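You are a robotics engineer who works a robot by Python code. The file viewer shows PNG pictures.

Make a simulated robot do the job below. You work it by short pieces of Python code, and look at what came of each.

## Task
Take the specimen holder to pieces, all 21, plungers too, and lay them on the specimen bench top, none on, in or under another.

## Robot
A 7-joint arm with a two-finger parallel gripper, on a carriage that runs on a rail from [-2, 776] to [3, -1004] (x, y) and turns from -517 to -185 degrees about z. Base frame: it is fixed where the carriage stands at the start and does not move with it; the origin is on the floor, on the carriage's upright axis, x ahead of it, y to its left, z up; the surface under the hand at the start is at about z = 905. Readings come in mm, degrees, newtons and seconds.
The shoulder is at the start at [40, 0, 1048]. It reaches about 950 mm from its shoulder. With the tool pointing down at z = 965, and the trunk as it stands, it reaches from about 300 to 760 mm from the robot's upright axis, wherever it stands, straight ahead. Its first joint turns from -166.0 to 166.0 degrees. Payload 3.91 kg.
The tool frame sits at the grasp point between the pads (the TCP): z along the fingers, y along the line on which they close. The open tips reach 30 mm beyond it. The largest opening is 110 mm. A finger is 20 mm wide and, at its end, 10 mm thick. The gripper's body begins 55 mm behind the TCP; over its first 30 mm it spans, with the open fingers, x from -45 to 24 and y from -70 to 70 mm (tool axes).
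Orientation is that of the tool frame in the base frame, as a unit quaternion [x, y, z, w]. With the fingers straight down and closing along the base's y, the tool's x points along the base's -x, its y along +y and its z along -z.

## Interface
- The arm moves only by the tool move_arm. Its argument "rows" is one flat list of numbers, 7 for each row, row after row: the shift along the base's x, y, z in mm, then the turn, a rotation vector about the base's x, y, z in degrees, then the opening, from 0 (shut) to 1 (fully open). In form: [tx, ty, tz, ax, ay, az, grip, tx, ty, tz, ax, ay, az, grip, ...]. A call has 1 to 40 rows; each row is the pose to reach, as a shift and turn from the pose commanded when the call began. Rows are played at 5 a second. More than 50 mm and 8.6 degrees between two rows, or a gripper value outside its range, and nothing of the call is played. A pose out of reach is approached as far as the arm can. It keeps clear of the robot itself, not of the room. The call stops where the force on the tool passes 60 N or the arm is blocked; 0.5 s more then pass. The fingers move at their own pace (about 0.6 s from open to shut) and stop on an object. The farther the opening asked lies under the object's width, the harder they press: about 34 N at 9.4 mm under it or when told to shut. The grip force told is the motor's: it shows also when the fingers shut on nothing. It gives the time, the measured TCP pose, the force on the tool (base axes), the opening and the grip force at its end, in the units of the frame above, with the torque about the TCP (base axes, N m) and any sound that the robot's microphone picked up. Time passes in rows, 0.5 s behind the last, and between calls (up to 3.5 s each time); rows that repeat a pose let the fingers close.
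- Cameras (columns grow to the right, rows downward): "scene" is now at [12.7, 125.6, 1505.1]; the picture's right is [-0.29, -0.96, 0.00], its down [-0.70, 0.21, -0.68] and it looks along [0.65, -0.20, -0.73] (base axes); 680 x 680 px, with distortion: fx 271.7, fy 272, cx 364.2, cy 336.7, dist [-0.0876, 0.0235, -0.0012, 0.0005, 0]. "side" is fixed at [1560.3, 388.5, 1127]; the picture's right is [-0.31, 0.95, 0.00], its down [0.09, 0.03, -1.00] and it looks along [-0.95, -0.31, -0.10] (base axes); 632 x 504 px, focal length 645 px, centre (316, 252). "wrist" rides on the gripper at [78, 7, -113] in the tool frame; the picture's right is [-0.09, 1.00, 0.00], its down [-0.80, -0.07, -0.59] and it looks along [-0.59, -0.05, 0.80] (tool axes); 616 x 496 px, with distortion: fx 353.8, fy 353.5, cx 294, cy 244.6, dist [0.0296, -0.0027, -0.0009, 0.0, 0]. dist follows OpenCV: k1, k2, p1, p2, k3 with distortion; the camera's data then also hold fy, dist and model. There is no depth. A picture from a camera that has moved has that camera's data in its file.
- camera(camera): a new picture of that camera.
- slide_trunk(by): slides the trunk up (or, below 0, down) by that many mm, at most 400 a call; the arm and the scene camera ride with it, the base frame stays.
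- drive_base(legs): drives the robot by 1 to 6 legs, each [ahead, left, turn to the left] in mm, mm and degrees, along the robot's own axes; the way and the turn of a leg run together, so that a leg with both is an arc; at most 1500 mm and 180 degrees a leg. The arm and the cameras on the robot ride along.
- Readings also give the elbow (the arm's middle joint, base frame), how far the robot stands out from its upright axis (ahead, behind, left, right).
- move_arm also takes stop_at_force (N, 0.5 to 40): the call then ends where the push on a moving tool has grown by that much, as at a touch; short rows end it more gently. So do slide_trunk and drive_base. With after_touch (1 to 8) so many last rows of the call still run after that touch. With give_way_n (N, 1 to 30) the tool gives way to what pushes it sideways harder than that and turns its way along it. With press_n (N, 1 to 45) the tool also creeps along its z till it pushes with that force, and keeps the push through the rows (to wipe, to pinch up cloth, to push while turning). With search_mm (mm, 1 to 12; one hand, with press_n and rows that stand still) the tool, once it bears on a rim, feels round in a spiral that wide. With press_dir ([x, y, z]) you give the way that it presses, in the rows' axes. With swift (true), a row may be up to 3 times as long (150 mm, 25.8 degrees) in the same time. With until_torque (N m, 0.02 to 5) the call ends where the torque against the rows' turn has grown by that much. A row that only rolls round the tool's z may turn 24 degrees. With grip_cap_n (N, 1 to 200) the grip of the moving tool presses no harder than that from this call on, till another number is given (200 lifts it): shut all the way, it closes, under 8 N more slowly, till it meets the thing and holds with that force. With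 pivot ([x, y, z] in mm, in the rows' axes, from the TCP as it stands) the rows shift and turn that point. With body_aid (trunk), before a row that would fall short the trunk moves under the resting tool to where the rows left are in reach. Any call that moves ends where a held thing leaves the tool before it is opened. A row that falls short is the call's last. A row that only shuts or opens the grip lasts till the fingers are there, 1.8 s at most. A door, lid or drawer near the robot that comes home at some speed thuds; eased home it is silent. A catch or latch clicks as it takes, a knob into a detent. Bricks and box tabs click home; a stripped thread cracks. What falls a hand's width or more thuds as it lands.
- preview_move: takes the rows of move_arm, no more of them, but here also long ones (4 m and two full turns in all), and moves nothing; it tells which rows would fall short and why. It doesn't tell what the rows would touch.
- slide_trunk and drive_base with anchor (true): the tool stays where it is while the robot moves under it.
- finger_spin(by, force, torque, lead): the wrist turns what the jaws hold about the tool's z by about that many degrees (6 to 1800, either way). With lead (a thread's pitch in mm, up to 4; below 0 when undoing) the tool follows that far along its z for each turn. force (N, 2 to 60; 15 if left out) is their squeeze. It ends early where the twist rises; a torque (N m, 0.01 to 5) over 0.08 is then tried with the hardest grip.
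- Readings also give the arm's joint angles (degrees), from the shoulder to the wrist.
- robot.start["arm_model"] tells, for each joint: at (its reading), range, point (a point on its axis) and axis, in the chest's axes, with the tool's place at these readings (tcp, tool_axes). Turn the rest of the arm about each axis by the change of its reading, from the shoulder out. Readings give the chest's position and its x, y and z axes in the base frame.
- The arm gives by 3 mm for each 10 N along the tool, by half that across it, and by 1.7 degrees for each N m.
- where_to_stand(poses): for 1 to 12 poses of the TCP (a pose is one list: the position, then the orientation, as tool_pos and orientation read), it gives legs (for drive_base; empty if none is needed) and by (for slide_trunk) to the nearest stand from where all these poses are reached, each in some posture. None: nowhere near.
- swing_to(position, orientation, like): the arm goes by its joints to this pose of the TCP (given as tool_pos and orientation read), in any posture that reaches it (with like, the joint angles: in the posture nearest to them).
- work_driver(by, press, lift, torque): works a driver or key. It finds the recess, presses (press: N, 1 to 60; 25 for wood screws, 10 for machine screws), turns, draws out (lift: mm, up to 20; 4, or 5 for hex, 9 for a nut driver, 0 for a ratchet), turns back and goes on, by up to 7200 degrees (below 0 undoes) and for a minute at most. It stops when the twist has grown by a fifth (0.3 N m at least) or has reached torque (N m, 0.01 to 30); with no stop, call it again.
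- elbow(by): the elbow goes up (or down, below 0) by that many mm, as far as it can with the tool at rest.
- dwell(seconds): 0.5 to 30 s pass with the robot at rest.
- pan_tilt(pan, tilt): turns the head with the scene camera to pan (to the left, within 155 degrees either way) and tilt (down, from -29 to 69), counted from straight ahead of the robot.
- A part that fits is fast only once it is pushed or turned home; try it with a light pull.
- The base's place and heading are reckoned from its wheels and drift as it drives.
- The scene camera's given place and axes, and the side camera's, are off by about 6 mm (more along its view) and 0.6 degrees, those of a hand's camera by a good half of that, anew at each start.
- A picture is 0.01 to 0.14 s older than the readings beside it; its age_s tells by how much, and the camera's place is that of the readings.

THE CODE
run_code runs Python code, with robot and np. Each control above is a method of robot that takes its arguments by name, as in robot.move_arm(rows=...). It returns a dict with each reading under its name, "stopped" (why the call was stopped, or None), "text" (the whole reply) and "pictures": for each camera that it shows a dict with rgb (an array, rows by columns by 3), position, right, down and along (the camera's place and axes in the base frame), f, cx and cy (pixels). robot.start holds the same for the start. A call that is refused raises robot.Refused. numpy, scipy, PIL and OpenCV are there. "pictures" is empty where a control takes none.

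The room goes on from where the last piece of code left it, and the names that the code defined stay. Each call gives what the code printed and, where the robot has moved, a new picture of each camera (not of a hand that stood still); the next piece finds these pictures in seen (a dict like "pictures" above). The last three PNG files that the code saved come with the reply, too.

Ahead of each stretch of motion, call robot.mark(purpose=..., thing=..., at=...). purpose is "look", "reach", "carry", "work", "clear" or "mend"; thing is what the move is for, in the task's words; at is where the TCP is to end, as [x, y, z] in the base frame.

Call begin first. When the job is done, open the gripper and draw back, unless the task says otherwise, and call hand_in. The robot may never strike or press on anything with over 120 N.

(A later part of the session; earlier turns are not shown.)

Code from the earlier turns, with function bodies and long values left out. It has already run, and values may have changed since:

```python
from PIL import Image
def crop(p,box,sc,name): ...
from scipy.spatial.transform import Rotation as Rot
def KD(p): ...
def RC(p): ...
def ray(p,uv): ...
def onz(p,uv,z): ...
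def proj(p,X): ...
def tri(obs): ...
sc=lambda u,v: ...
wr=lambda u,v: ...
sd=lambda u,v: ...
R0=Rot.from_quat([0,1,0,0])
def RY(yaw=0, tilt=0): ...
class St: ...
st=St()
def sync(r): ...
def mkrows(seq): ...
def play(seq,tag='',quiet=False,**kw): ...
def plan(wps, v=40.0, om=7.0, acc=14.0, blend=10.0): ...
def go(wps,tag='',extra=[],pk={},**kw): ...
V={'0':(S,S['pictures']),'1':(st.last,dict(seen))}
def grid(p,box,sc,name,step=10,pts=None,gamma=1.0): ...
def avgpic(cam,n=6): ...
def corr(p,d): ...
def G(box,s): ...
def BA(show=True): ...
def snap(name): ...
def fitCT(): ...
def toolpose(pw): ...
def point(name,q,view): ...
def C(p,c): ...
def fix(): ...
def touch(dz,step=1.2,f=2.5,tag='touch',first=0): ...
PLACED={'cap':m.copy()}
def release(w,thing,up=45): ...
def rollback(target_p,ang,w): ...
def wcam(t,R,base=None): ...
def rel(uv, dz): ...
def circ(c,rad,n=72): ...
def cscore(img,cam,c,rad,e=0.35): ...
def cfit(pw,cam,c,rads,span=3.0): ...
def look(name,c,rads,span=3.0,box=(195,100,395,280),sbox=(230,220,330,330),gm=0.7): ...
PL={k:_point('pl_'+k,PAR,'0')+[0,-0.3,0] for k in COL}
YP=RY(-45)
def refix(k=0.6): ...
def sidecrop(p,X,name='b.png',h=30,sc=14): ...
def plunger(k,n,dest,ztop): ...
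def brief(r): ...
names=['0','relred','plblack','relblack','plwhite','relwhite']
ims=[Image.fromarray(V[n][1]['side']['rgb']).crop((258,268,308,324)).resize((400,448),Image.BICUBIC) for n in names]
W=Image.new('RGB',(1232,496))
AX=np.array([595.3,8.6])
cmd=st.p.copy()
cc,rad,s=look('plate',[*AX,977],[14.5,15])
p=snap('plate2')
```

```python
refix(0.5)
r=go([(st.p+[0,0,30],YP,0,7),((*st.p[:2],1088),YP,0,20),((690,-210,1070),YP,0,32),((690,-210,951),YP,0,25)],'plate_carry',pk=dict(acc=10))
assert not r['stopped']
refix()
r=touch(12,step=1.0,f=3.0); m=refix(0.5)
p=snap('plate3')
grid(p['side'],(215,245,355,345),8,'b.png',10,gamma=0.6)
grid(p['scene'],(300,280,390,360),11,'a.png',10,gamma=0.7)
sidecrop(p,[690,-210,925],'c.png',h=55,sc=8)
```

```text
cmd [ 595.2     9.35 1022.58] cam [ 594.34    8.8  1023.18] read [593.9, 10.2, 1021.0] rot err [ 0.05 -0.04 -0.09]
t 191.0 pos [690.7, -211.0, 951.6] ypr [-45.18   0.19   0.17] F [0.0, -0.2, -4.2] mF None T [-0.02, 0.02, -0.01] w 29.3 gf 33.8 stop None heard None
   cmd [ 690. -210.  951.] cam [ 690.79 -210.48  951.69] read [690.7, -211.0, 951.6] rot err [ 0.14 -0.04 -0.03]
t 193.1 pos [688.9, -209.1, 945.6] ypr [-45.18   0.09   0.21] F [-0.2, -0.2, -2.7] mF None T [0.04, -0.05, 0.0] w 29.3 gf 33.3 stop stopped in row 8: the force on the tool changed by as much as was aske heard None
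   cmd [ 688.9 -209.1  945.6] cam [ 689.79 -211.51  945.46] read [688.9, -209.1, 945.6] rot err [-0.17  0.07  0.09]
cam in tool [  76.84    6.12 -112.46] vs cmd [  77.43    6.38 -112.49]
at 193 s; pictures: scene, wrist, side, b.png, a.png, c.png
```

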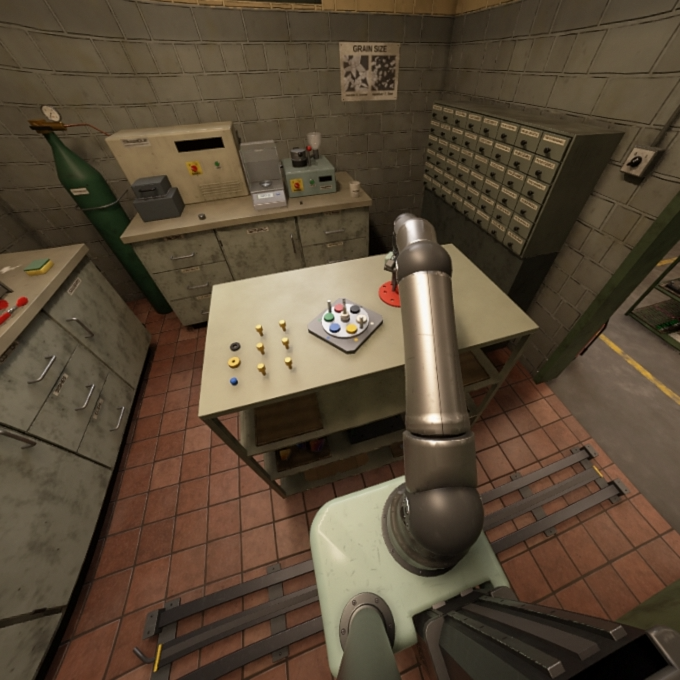

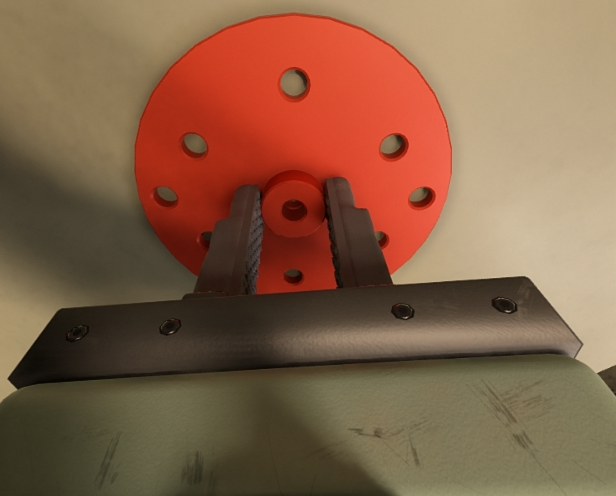

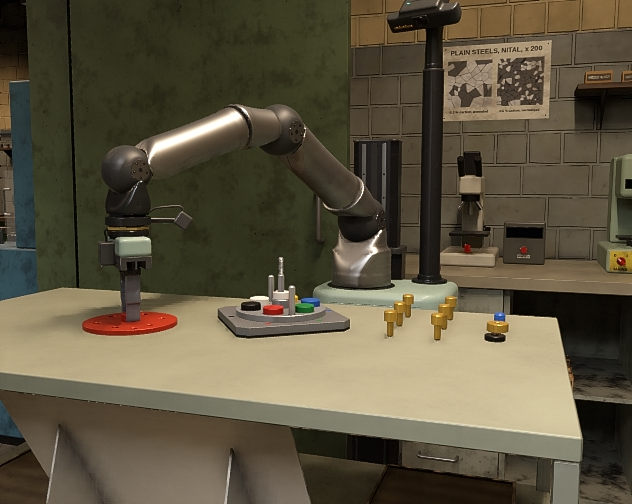

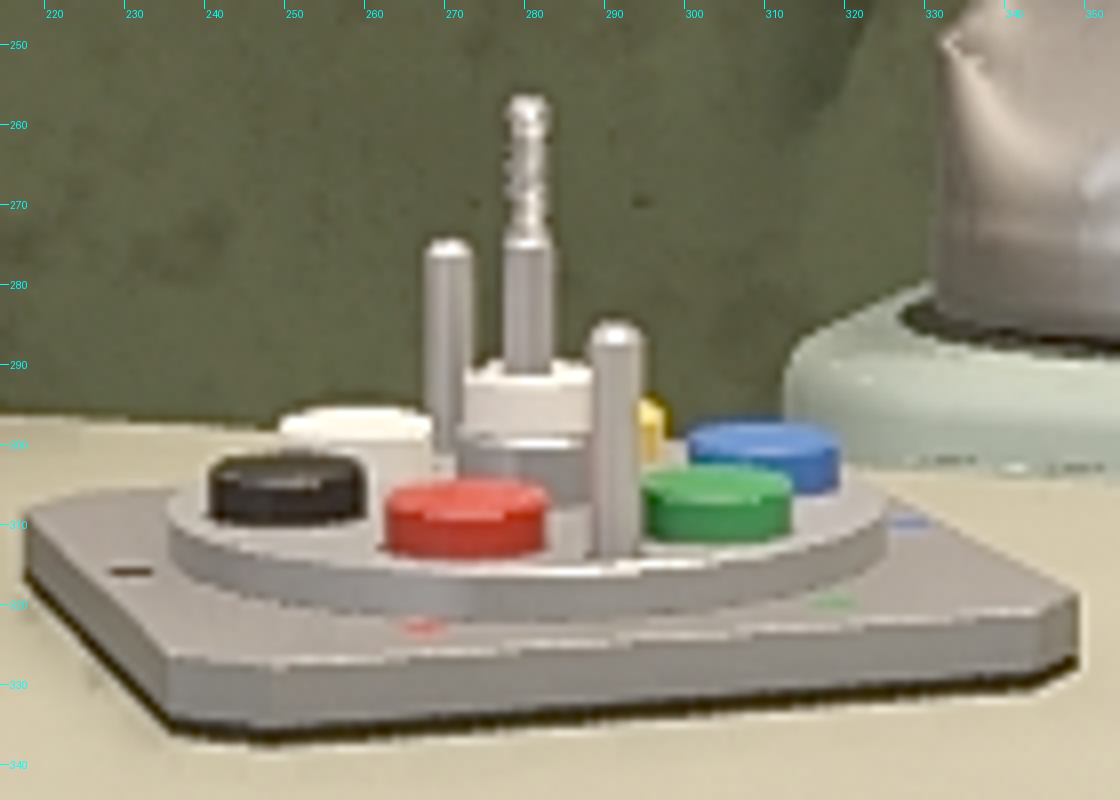

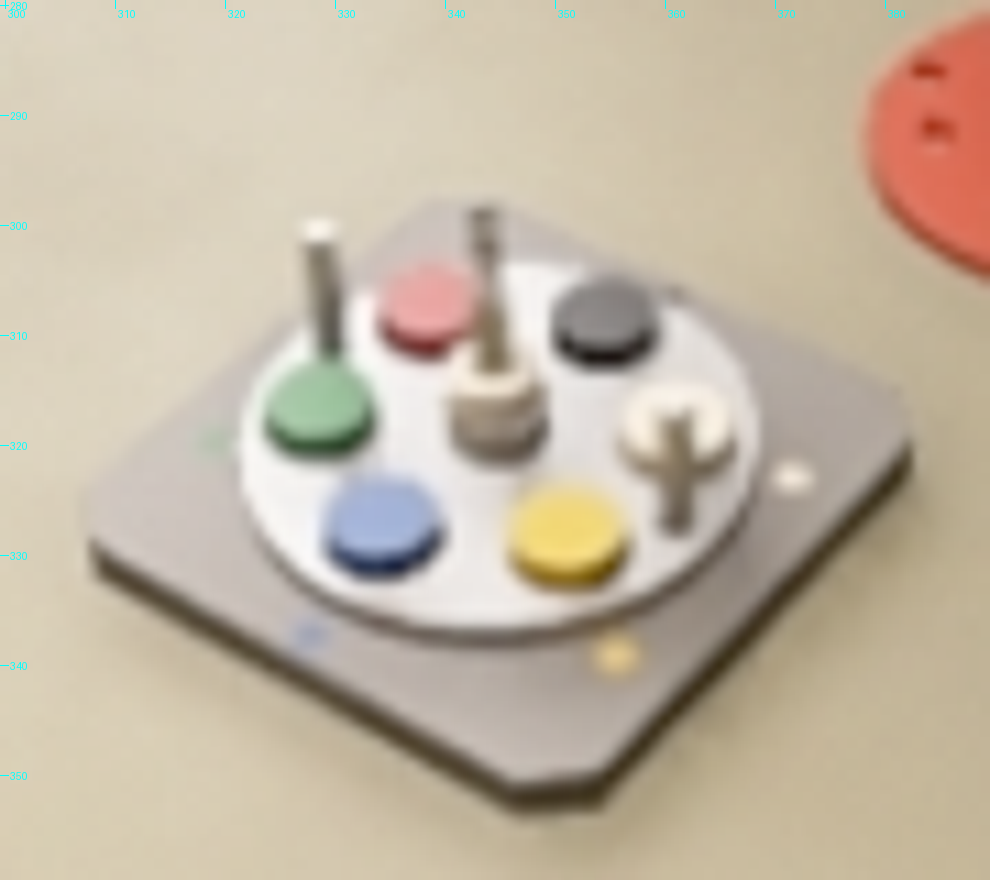

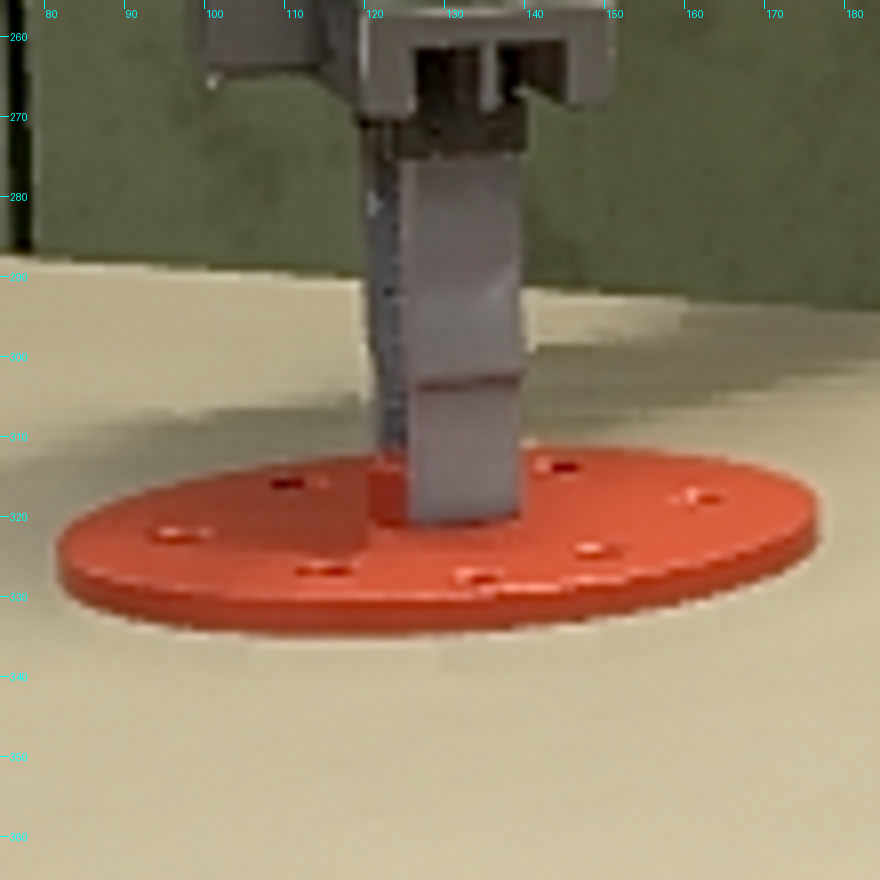

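```python
PLACED['plate']=m.copy()
r=release(42,'red pressure plate'); brief(r)
robot.mark(purpose='reach',thing='white spacer on the stud',at=[*AX,976])
r=go([((*st.p[:2],1035),YP,42,30),((*AX,1072),R0,40),((*AX,995),R0,40,20)],'to_spacer')
cmd=st.p.copy()
cc,rad,s=look('spacer',[*AX,957],[12,12.5,13],box=(150,20,440,300),gm=1.0)
```

```text
t 193.7 pos [689.0, -209.1, 945.8] ypr [-45.18   0.09   0.21] F [-0.9, 0.0, 0.4] mF [-0.05, -0.03, -1.13] T [-0.01, -0.05, -0.01] w 42.1 gf 0.1 stop None heard None
t 197.3 pos [596.9, 8.2, 994.5] ypr [ 0.34 -0.11 -0.  ] F [0.0, -0.1, 0.9] mF None T [-0.03, -0.02, -0.03] w 39.1 gf 0.0 stop None heard None
   cmd [595.3   8.6 995. ] cam [596.6    7.73 995.69] read [596.9, 8.2, 994.5] rot err [ 0.01 -0.07  0.29]
cam in tool [  79.23    6.58 -113.96] vs cmd [  79.35    6.34 -113.21]
   found [594.61   8.03 957.  ] expected [595.3   8.6 957. ] r 12.42 score 5.95
at 197 s; pictures: scene, wrist, side, a.png, b.png
```

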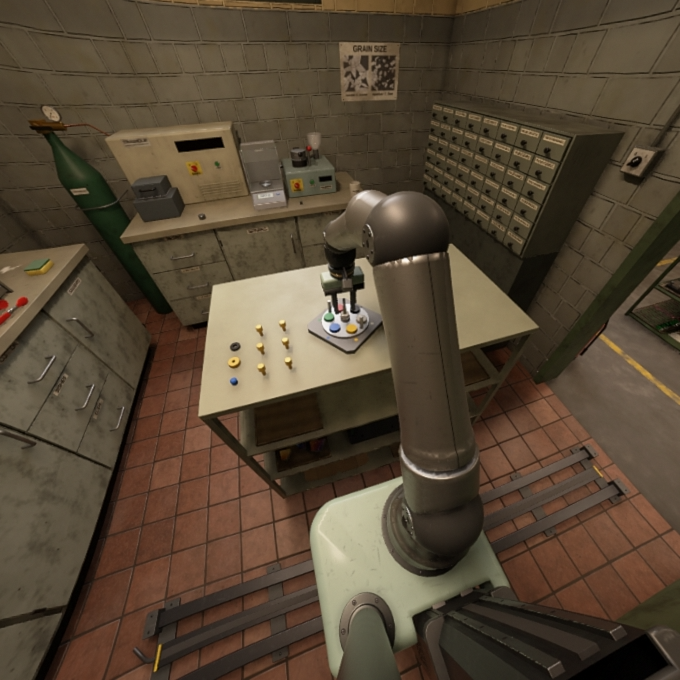

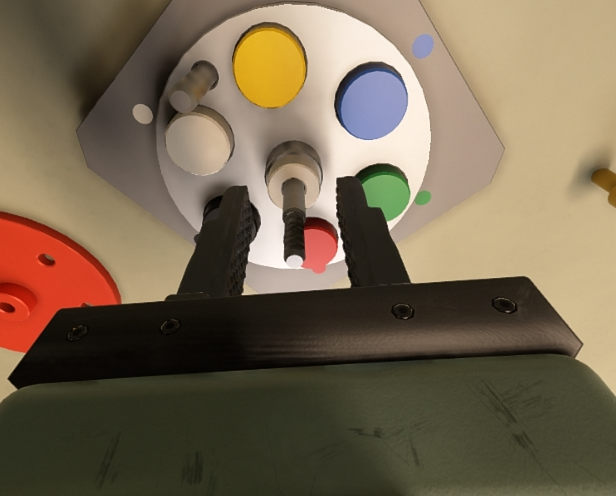

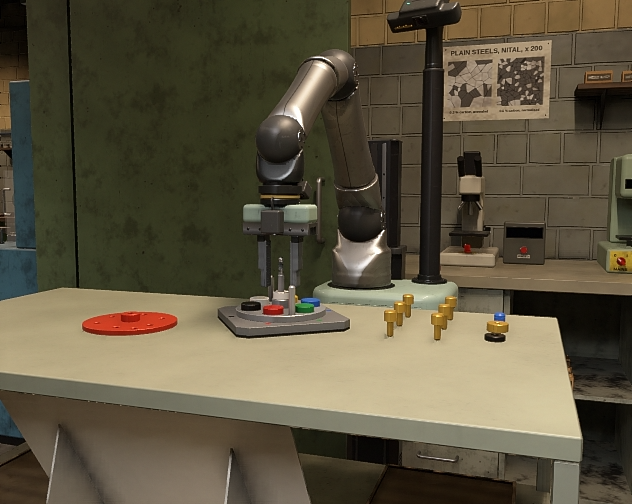

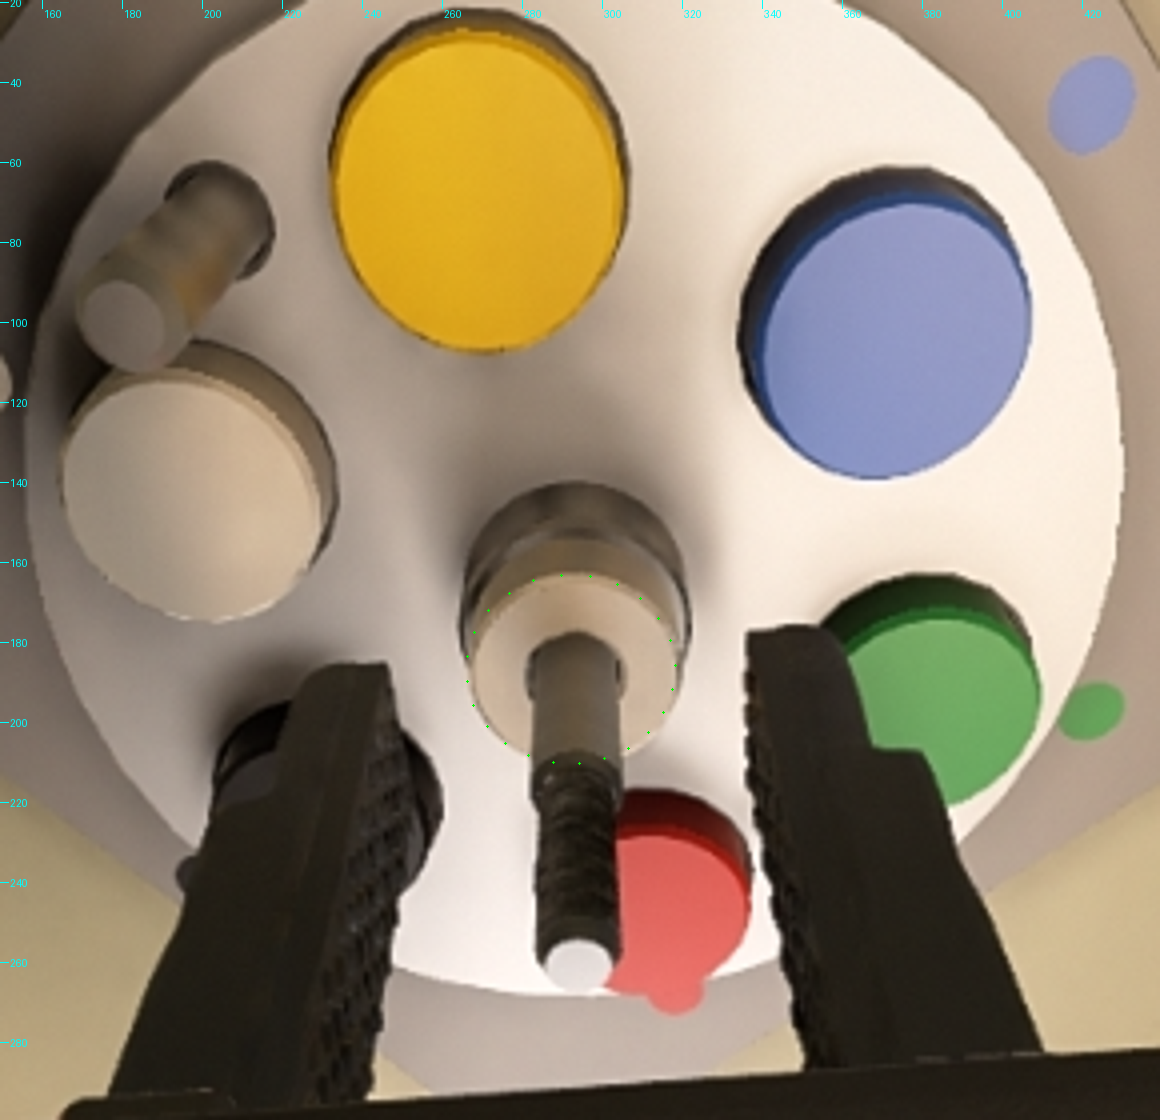

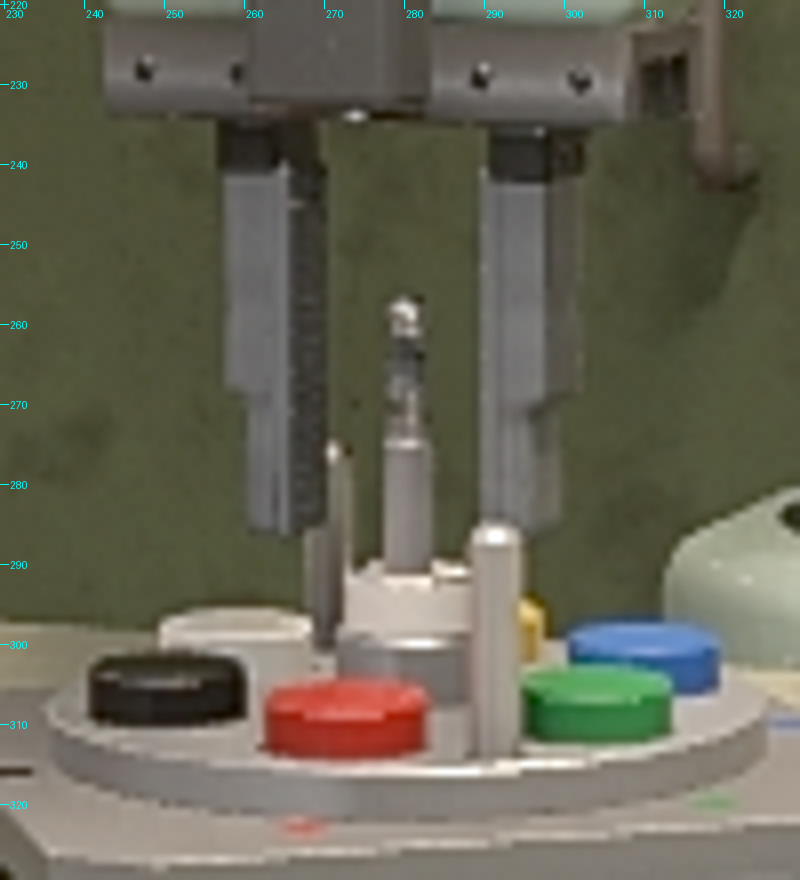

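```python
pv=V['spacer'][1]; cam=wcam(st.p,toolpose(pv['wrist'])[1])
for k in ['yel','blue','white','green','red']:
    c=PL[k].copy(); c[2]=941; print(k,c,cfit(pv['wrist'],cam,c,[14.5,15,15.5],2.5))
print('pinA',cfit(pv['wrist'],cam,[547,-27.5,973.7],[3,3.5],2.5))
st.p=cmd+0.7*(st.p-cmd)
r=go([((595.0,8.2,976),R0,35)],'spacer_grip',extra=[0,0],grip_cap_n=20)
assert 23<r['width']<27.5
mg=refix(0.5)
robot.mark(purpose='carry',thing='white spacer to the bench top',at=[480,120,937])
r=play([(st.p+[0,0,d],st.R,0) for d in (2,6,11,16)],'spacer_lift',stop_at_force=6)
assert not r['stopped']
r=go([(st.p+[0,0,50],R0,0,14),((*st.p[:2],1078),R0,0,25),((480,120,1030),R0,0),((480,120,941),R0,0,25)],'spacer_carry')
assert not r['stopped']
refix()
r=touch(10,step=1.0,f=2.0); m=refix(0.5)
p=snap('spacer2')
grid(p['side'],(215,245,385,345),7,'b.png',10,gamma=0.6)
```

```text
yel [546.46   2.56 941.  ] (array([545.96,   2.7 , 941.  ]), np.float64(15.564404525914128), np.float64(7.9094952341153935))
blue [565.18  48.31 941.  ] (array([565.3 ,  47.73, 941.  ]), np.float64(15.060705068997638), np.float64(9.667354736827084))
white [576.72 -36.53 941.  ] (array([576.11, -36.38, 941.  ]), np.float64(15.44691553314704), np.float64(6.348848157757419))
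green [614.17  54.97 941.  ] (array([613.54,  54.84, 941.  ]), np.float64(14.564008392869878), np.float64(5.682454248256944))
red [644.42  15.88 941.  ] (array([644.47,  14.34, 941.  ]), np.float64(15.696522835261586), np.float64(5.889569961541351))
pinA (array([548.24, -28.82, 973.7 ]), np.float64(3.762207547499547), np.float64(5.490801950204185))
t 199.1 pos [594.7, 8.4, 974.6] ypr [0.23 0.   0.  ] F [0.8, 0.5, 0.8] mF [-0.03, -0.2, 0.1] T [0.0, -0.02, -0.03] w 24.9 gf 20.2 stop None heard None
   cmd [595.    8.2 976. ] cam [593.99   8.37 975.98] read [594.7, 8.4, 974.6] rot err [ 0.06 -0.06  0.24]
t 200.3 pos [594.2, 8.7, 991.1] ypr [0.23 0.   0.  ] F [-0.3, 0.0, 0.6] mF None T [0.0, 0.0, -0.01] w 24.9 gf 19.8 stop None heard None
t 204.0 pos [479.7, 120.6, 940.7] ypr [0.34 0.   0.  ] F [0.9, -0.4, 0.2] mF None T [0.0, -0.04, 0.0] w 24.9 gf 20.4 stop None heard None
   cmd [480. 120. 941.] cam [478.96 119.28 941.36] read [479.7, 120.6, 940.7] rot err [ 0.04 -0.05  0.28]
t 205.9 pos [478.8, 119.5, 934.8] ypr [0.34 0.   0.  ] F [-0.2, 1.0, 0.8] mF None T [-0.02, -0.01, -0.03] w 24.9 gf 19.5 stop stopped in row 7: the force on the tool changed by as much as was aske heard None
   cmd [478.8 119.5 934.8] cam [480.37 119.9  935.16] read [478.8, 119.5, 934.8] rot err [ 0.11 -0.06 -0.16]
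cam in tool [  77.56    7.37 -113.  ] vs cmd [  77.95    7.27 -112.91]
at 206 s; pictures: scene, wrist, side, b.png
```

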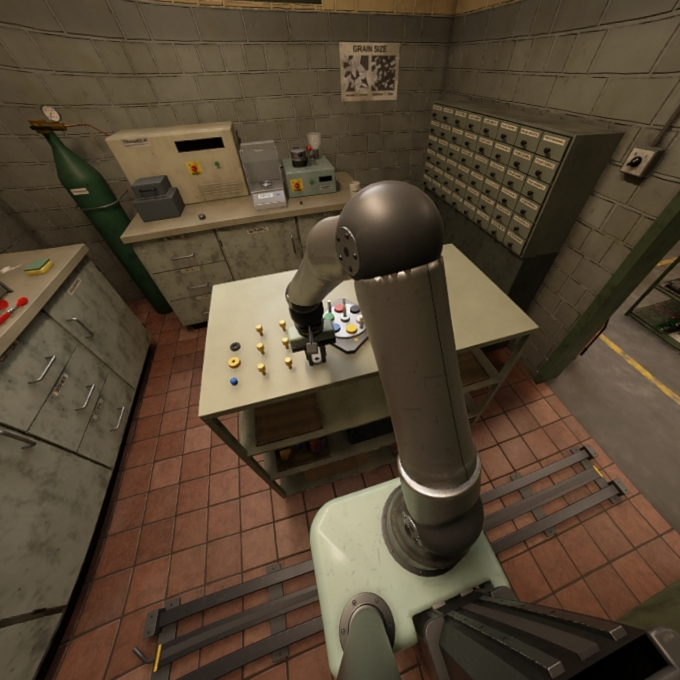

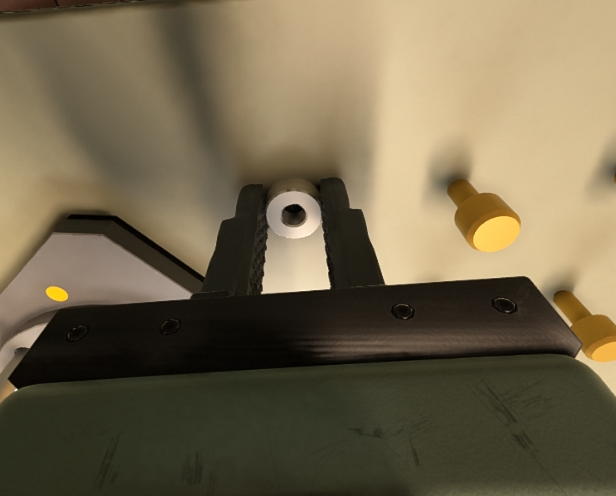

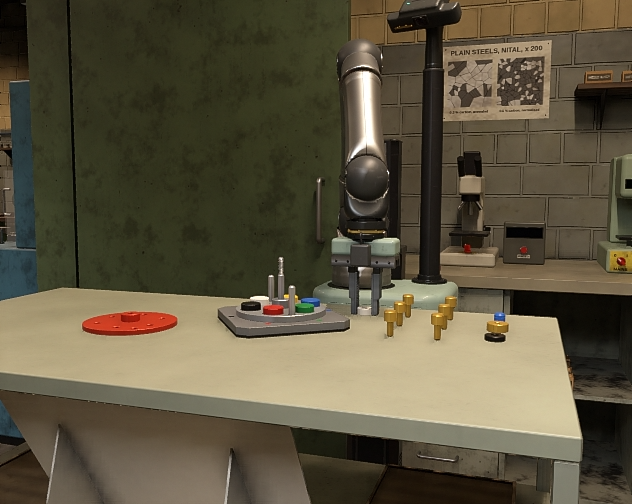

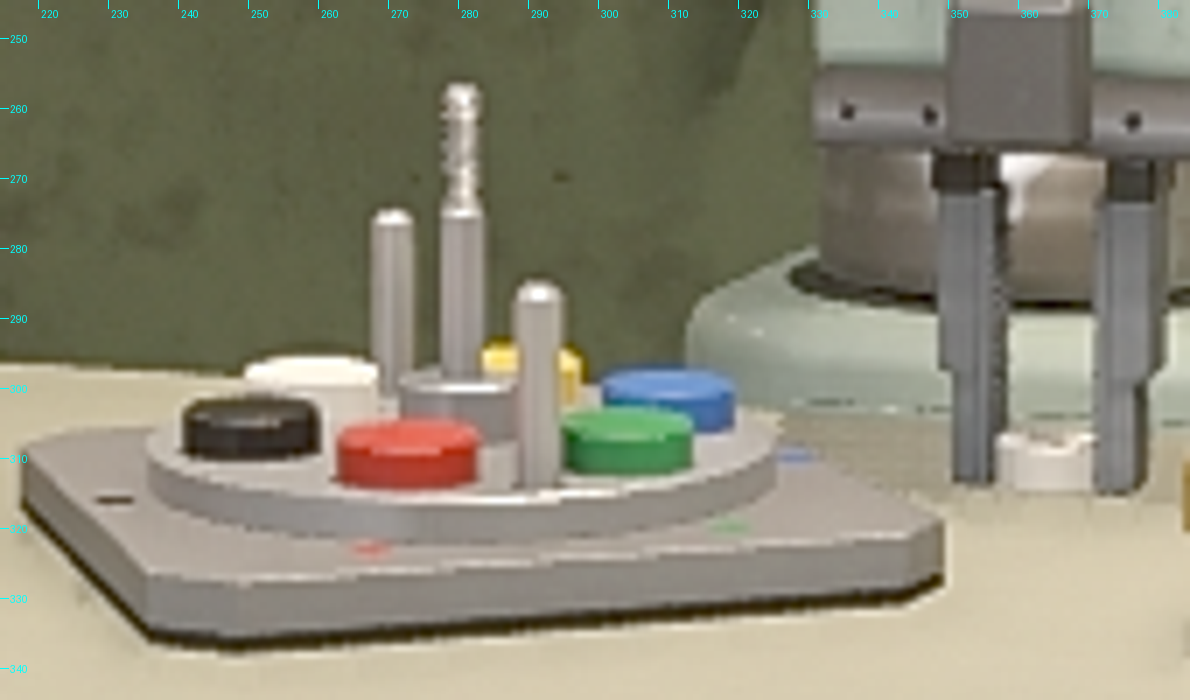

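```python
PLACED['spacer']=m.copy()
r=release(38,'white spacer')
c=np.array([548,-28.5,973.7])
robot.mark(purpose='reach',thing='guide pin 1',at=[c[0],c[1],985])
r=go([((*st.p[:2],1020),R0,38,30),((c[0],c[1],1055),R0,24),((c[0],c[1],1010),R0,24,20)],'to_pinA')
cmd=st.p.copy()
cc,rad,s=look('pinA',c,[3.5,3.8],box=(215,110,375,270),gm=0.8)
```

```text
t 209.3 pos [550.0, -28.8, 1010.1] ypr [ 0.   -0.11 -0.23] F [-0.4, 0.6, -0.1] mF None T [0.02, 0.02, 0.0] w 25.6 gf 0.1 stop None heard None
   cmd [ 548.   -28.5 1010. ] cam [ 549.07  -28.09 1010.23] read [550.0, -28.8, 1010.1] rot err [-0.23 -0.22 -0.04]
cam in tool [  80.17    7.75 -112.69] vs cmd [  79.93    7.85 -112.43]
   found [546.92 -28.36 973.7 ] expected [548.  -28.5 973.7] r 3.39 score 9.68
at 209 s; pictures: scene, wrist, side, a.png, b.png
```

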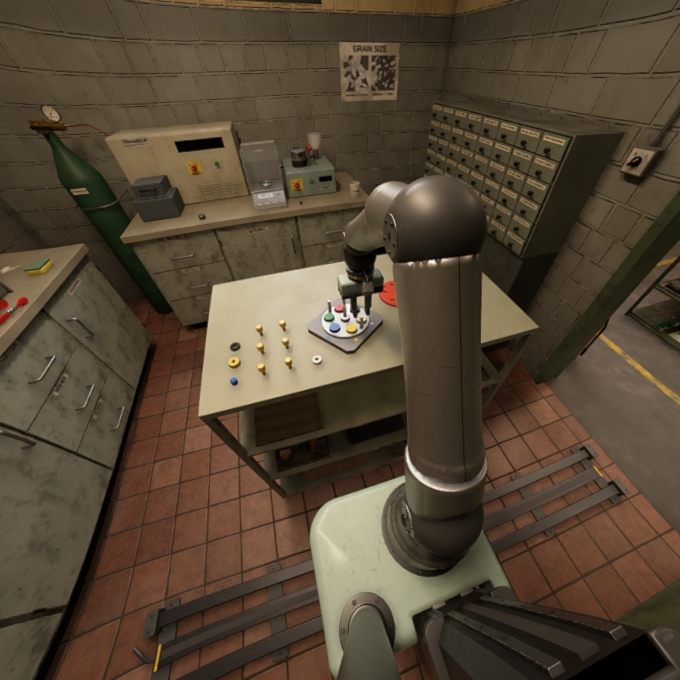

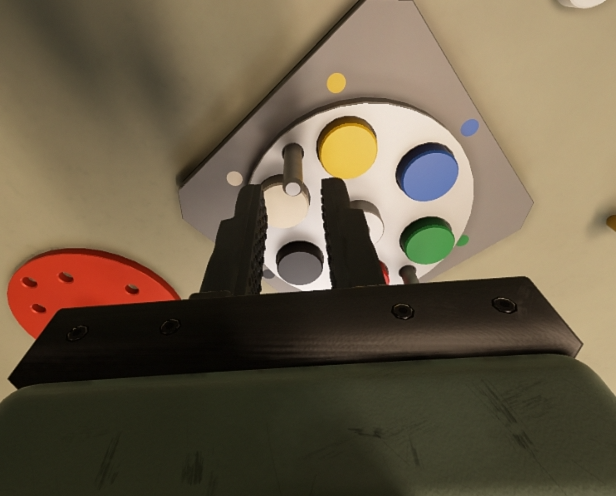

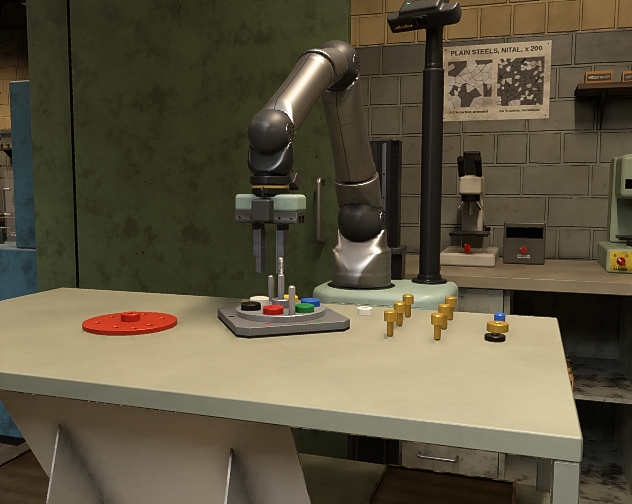

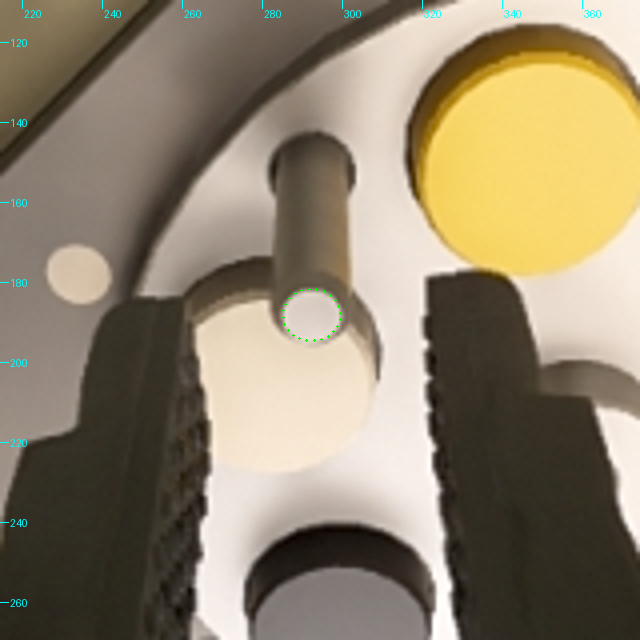

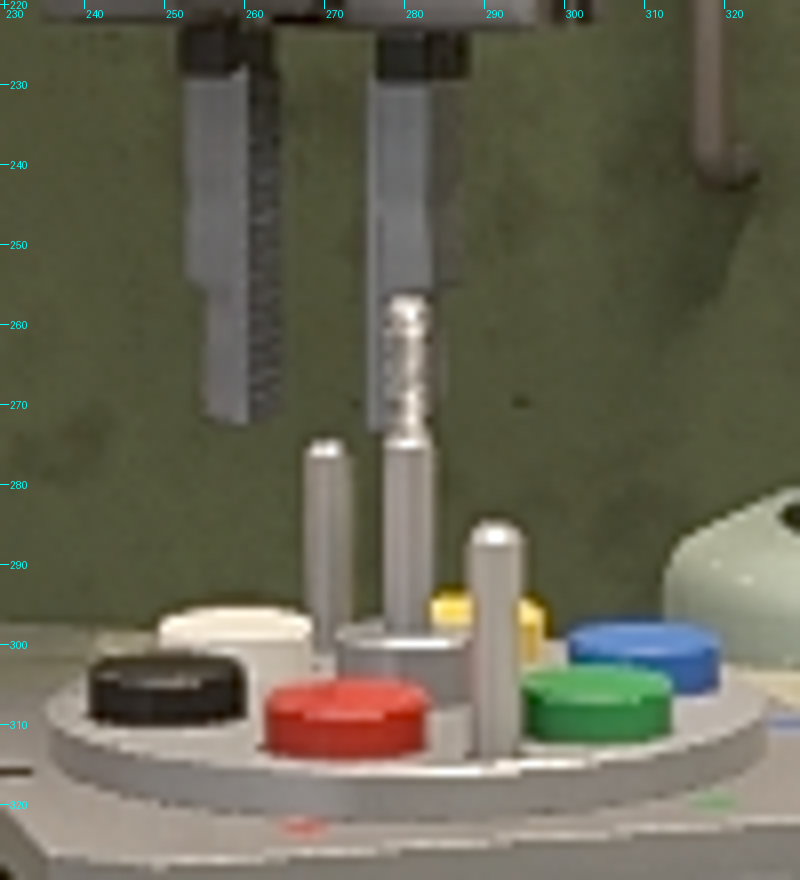

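```python
st.p=cmd+0.7*(st.p-cmd)
st.R=Rot.from_rotvec(np.radians([-.12,-.1,0]))*R0
r=go([((cc[0],cc[1],984),R0,20)],'pinA_grip',extra=[0,0])
assert 7<r['width']<11
mg=refix(0.5)
robot.mark(purpose='carry',thing='guide pin 1 to the bench top',at=[705,195,970])
r=play([(st.p+[0,0,d],st.R,0) for d in (2,5,9,14,19,24,29,34)],'pinA_lift',stop_at_force=12)
fix()
p=snap('pinA2')
grid(p['wrist'],(215,110,375,270),5,'a.png',20,gamma=0.8)
grid(p['side'],(235,240,315,320),12,'b.png',10,gamma=0.7)
```

```text
t 211.7 pos [546.9, -28.1, 984.9] ypr [ 0.    0.   -0.34] F [-0.1, 0.2, 0.3] mF [-0.15, -0.37, 0.12] T [-0.03, -0.05, -0.02] w 8.9 gf 23.1 stop None heard None
   cmd [546.92 -28.36 984.  ] cam [544.4  -27.72 984.37] read [546.9, -28.1, 984.9] rot err [-0.24 -0.03  0.02]
t 213.7 pos [545.9, -29.4, 1019.1] ypr [ 0.   -0.11 -0.23] F [0.6, -0.1, 0.7] mF None T [0.03, -0.01, 0.0] w 8.9 gf 23.0 stop None heard None
   cmd [ 546.28  -28.14 1018.32] cam [ 545.64  -29.15 1019.91] read [545.9, -29.4, 1019.1] rot err [-0.19 -0.21 -0.08]
cam in tool [  79.47    7.25 -113.39] vs cmd [  80.08    6.44 -113.98]
at 214 s; pictures: scene, wrist, side, a.png, b.png
```

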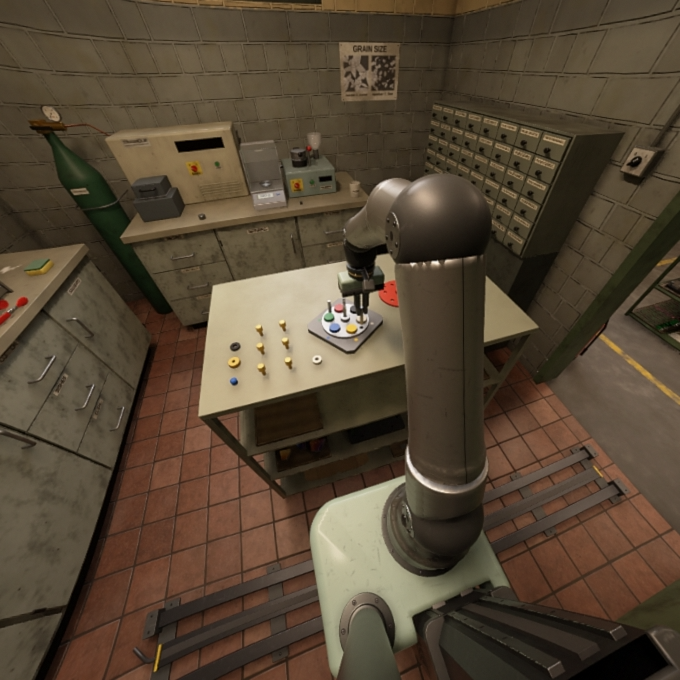

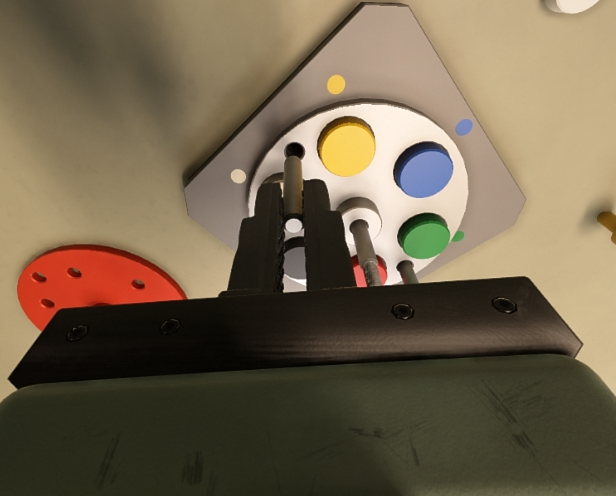

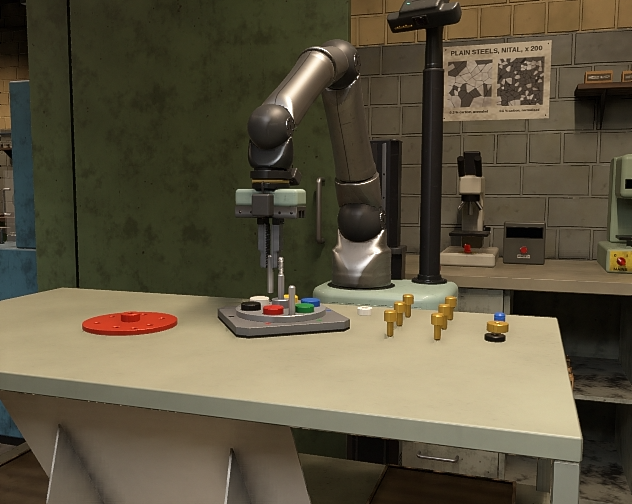

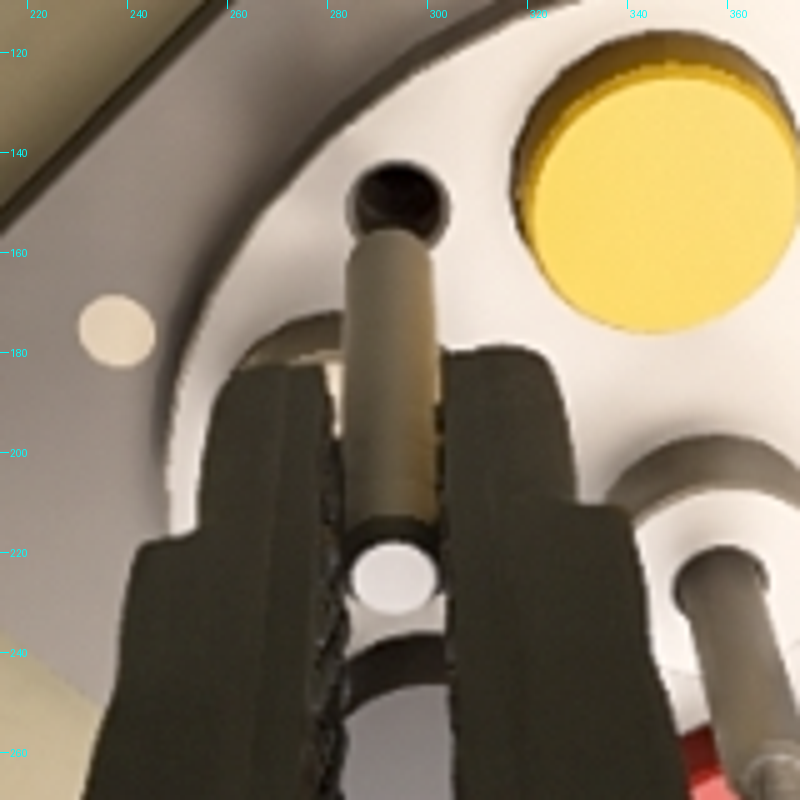

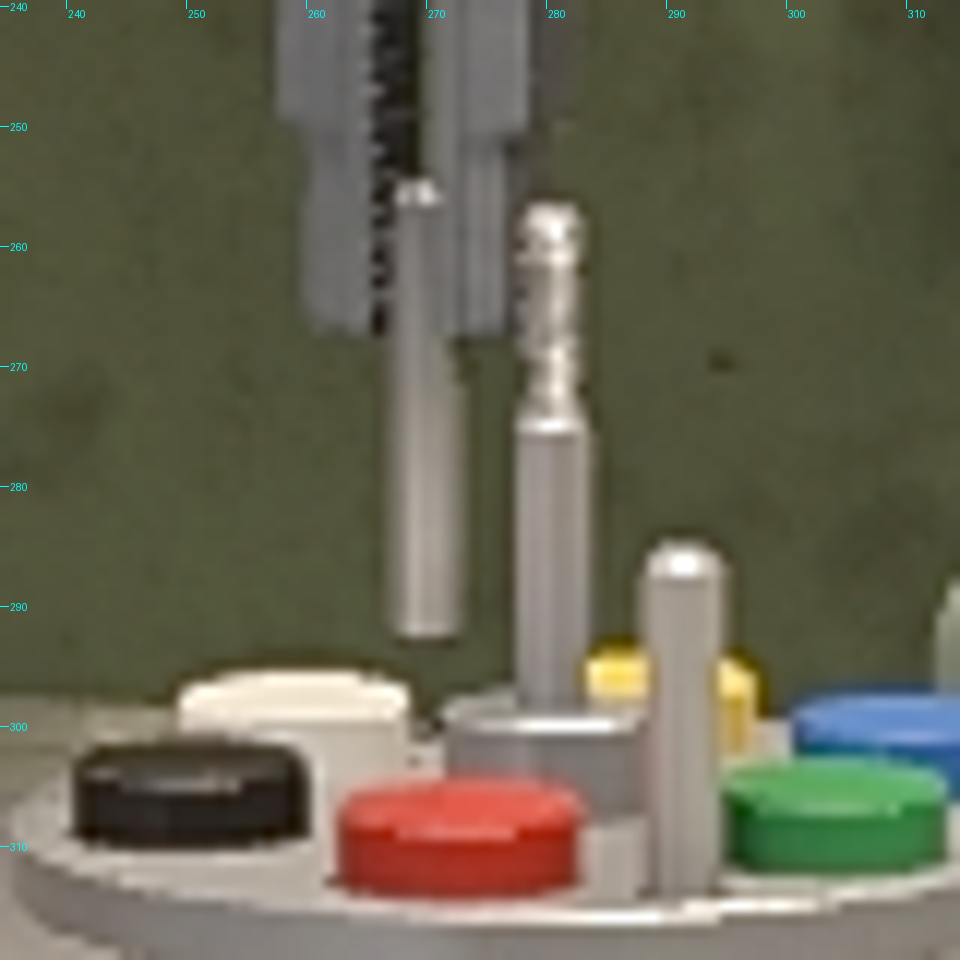

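```python
m=fix(); Rm=toolpose(p['wrist'])[1]; cam=wcam(m,Rm); sc_=C(p,'side')
g=G((215,110),5); h=G((235,240),12)
top=tri([(cam,g(394,577)),(sc_,h(417,181))]); bot=tri([(cam,g(390,229)),(sc_,h(428,648))])
print(top,bot, top[0]-m, bot[0]-m)
print(cfit(p['wrist'],cam,top[0],[3.4],1))
for L in (64,66,68): print(L,onz(cam,g(390,229),top[0][2]-L)-m)
a=avgpic('side',4)
grid(a,(255,245,295,305),16,'b.png',10,gamma=0.5)
print(robot.preview_move(rows=mkrows([((705,195,1060),R0,0),((705,195,980),R0,0)]))['text'])
```

```text
cmd [ 546.28  -28.14 1018.32] cam [ 545.64  -29.15 1019.91] read [545.9, -29.4, 1019.1] rot err [-0.19 -0.21 -0.08]
(array([ 547.02,  -29.42, 1008.93]), [array([-0.6,  0.3]), array([0.2, 0.1])]) (array([543.79, -29.32, 941.54]), [array([-0.3,  0.2]), array([0.2, 0. ])]) [  1.25  -0.14 -10.58] [ -1.98  -0.05 -77.97]
(array([ 547.  ,  -29.2 , 1008.93]), np.float64(3.4819440263117727), np.float64(12.286478789416918))
64 [ -3.43   0.26 -74.58]
66 [ -2.62   0.19 -76.58]
68 [ -1.82   0.12 -78.58]
every row is in reach
at 214 s; pictures: scene, wrist, side, b.png
```

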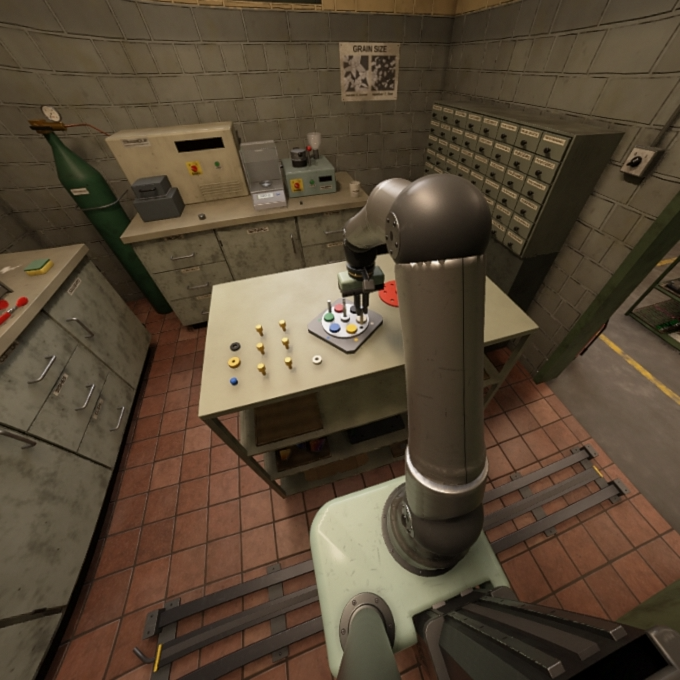

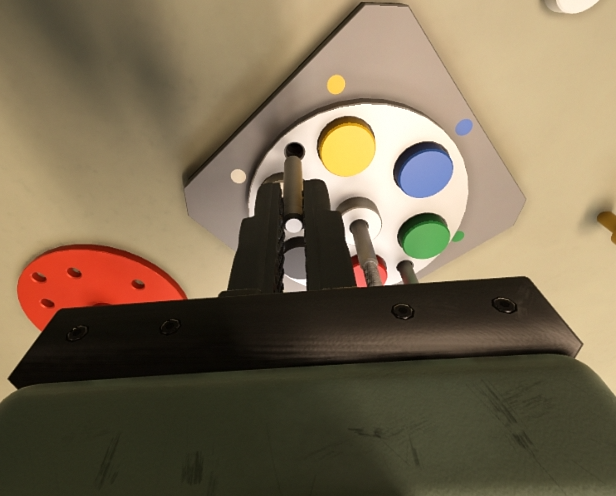

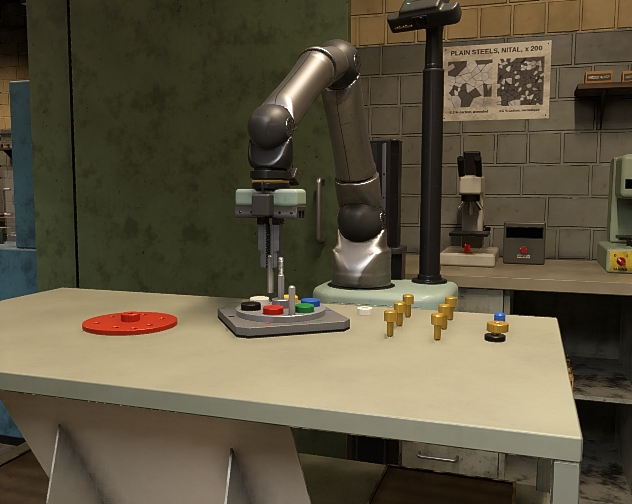

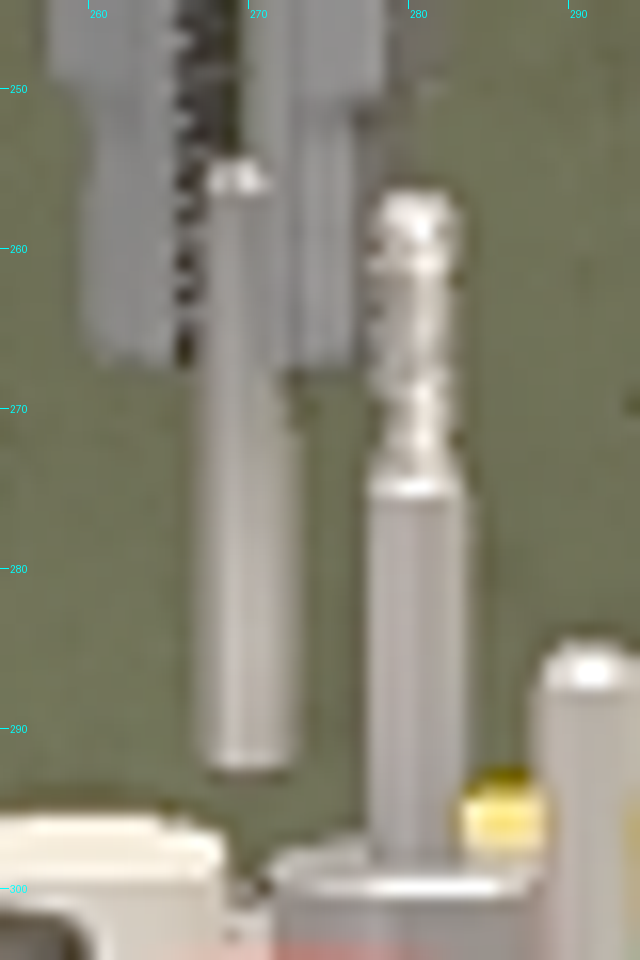

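```python
refix(0.6)
st.R=Rot.from_rotvec(np.radians([-.15,-.1,0]))*R0
r=go([((*st.p[:2],1115),R0,0,30),((705,195,1080),R0,0),((705,195,987),R0,0,25)],'pinA_carry')
assert not r['stopped']
refix()
r=touch(10,step=0.8,f=1.8); m=refix(0.5)
p=snap('pinA3')
grid(p['wrist'],(215,110,375,270),5,'a.png',20,gamma=0.8)
sidecrop(p,[705,195,940],h=36,sc=13)
```

```text
cmd [ 546.28  -28.14 1018.32] cam [ 545.64  -29.15 1019.91] read [545.9, -29.4, 1019.1] rot err [-0.19 -0.21 -0.08]
t 217.4 pos [704.5, 195.1, 987.7] ypr [-0.11  0.34 -0.11] F [-0.1, 0.4, -0.5] mF None T [-0.01, 0.0, 0.03] w 8.9 gf 23.0 stop None heard None
   cmd [705. 195. 987.] cam [705.89 196.04 987.56] read [704.5, 195.1, 987.7] rot err [-0.05  0.32 -0.06]
t 219.9 pos [704.8, 194.5, 979.9] ypr [-0.11  0.34 -0.  ] F [0.9, -0.1, 0.6] mF None T [0.01, 0.01, -0.01] w 8.9 gf 22.5 stop stopped in row 10: the force on the tool changed by as much as was ask heard None
   cmd [704.8 194.5 979.9] cam [704.21 194.9  979.82] read [704.8, 194.5, 979.9] rot err [-0.04 -0.14  0.01]
cam in tool [  79.89    7.44 -112.42] vs cmd [  79.74    7.34 -112.44]
at 220 s; pictures: scene, wrist, side, a.png, b.png
```

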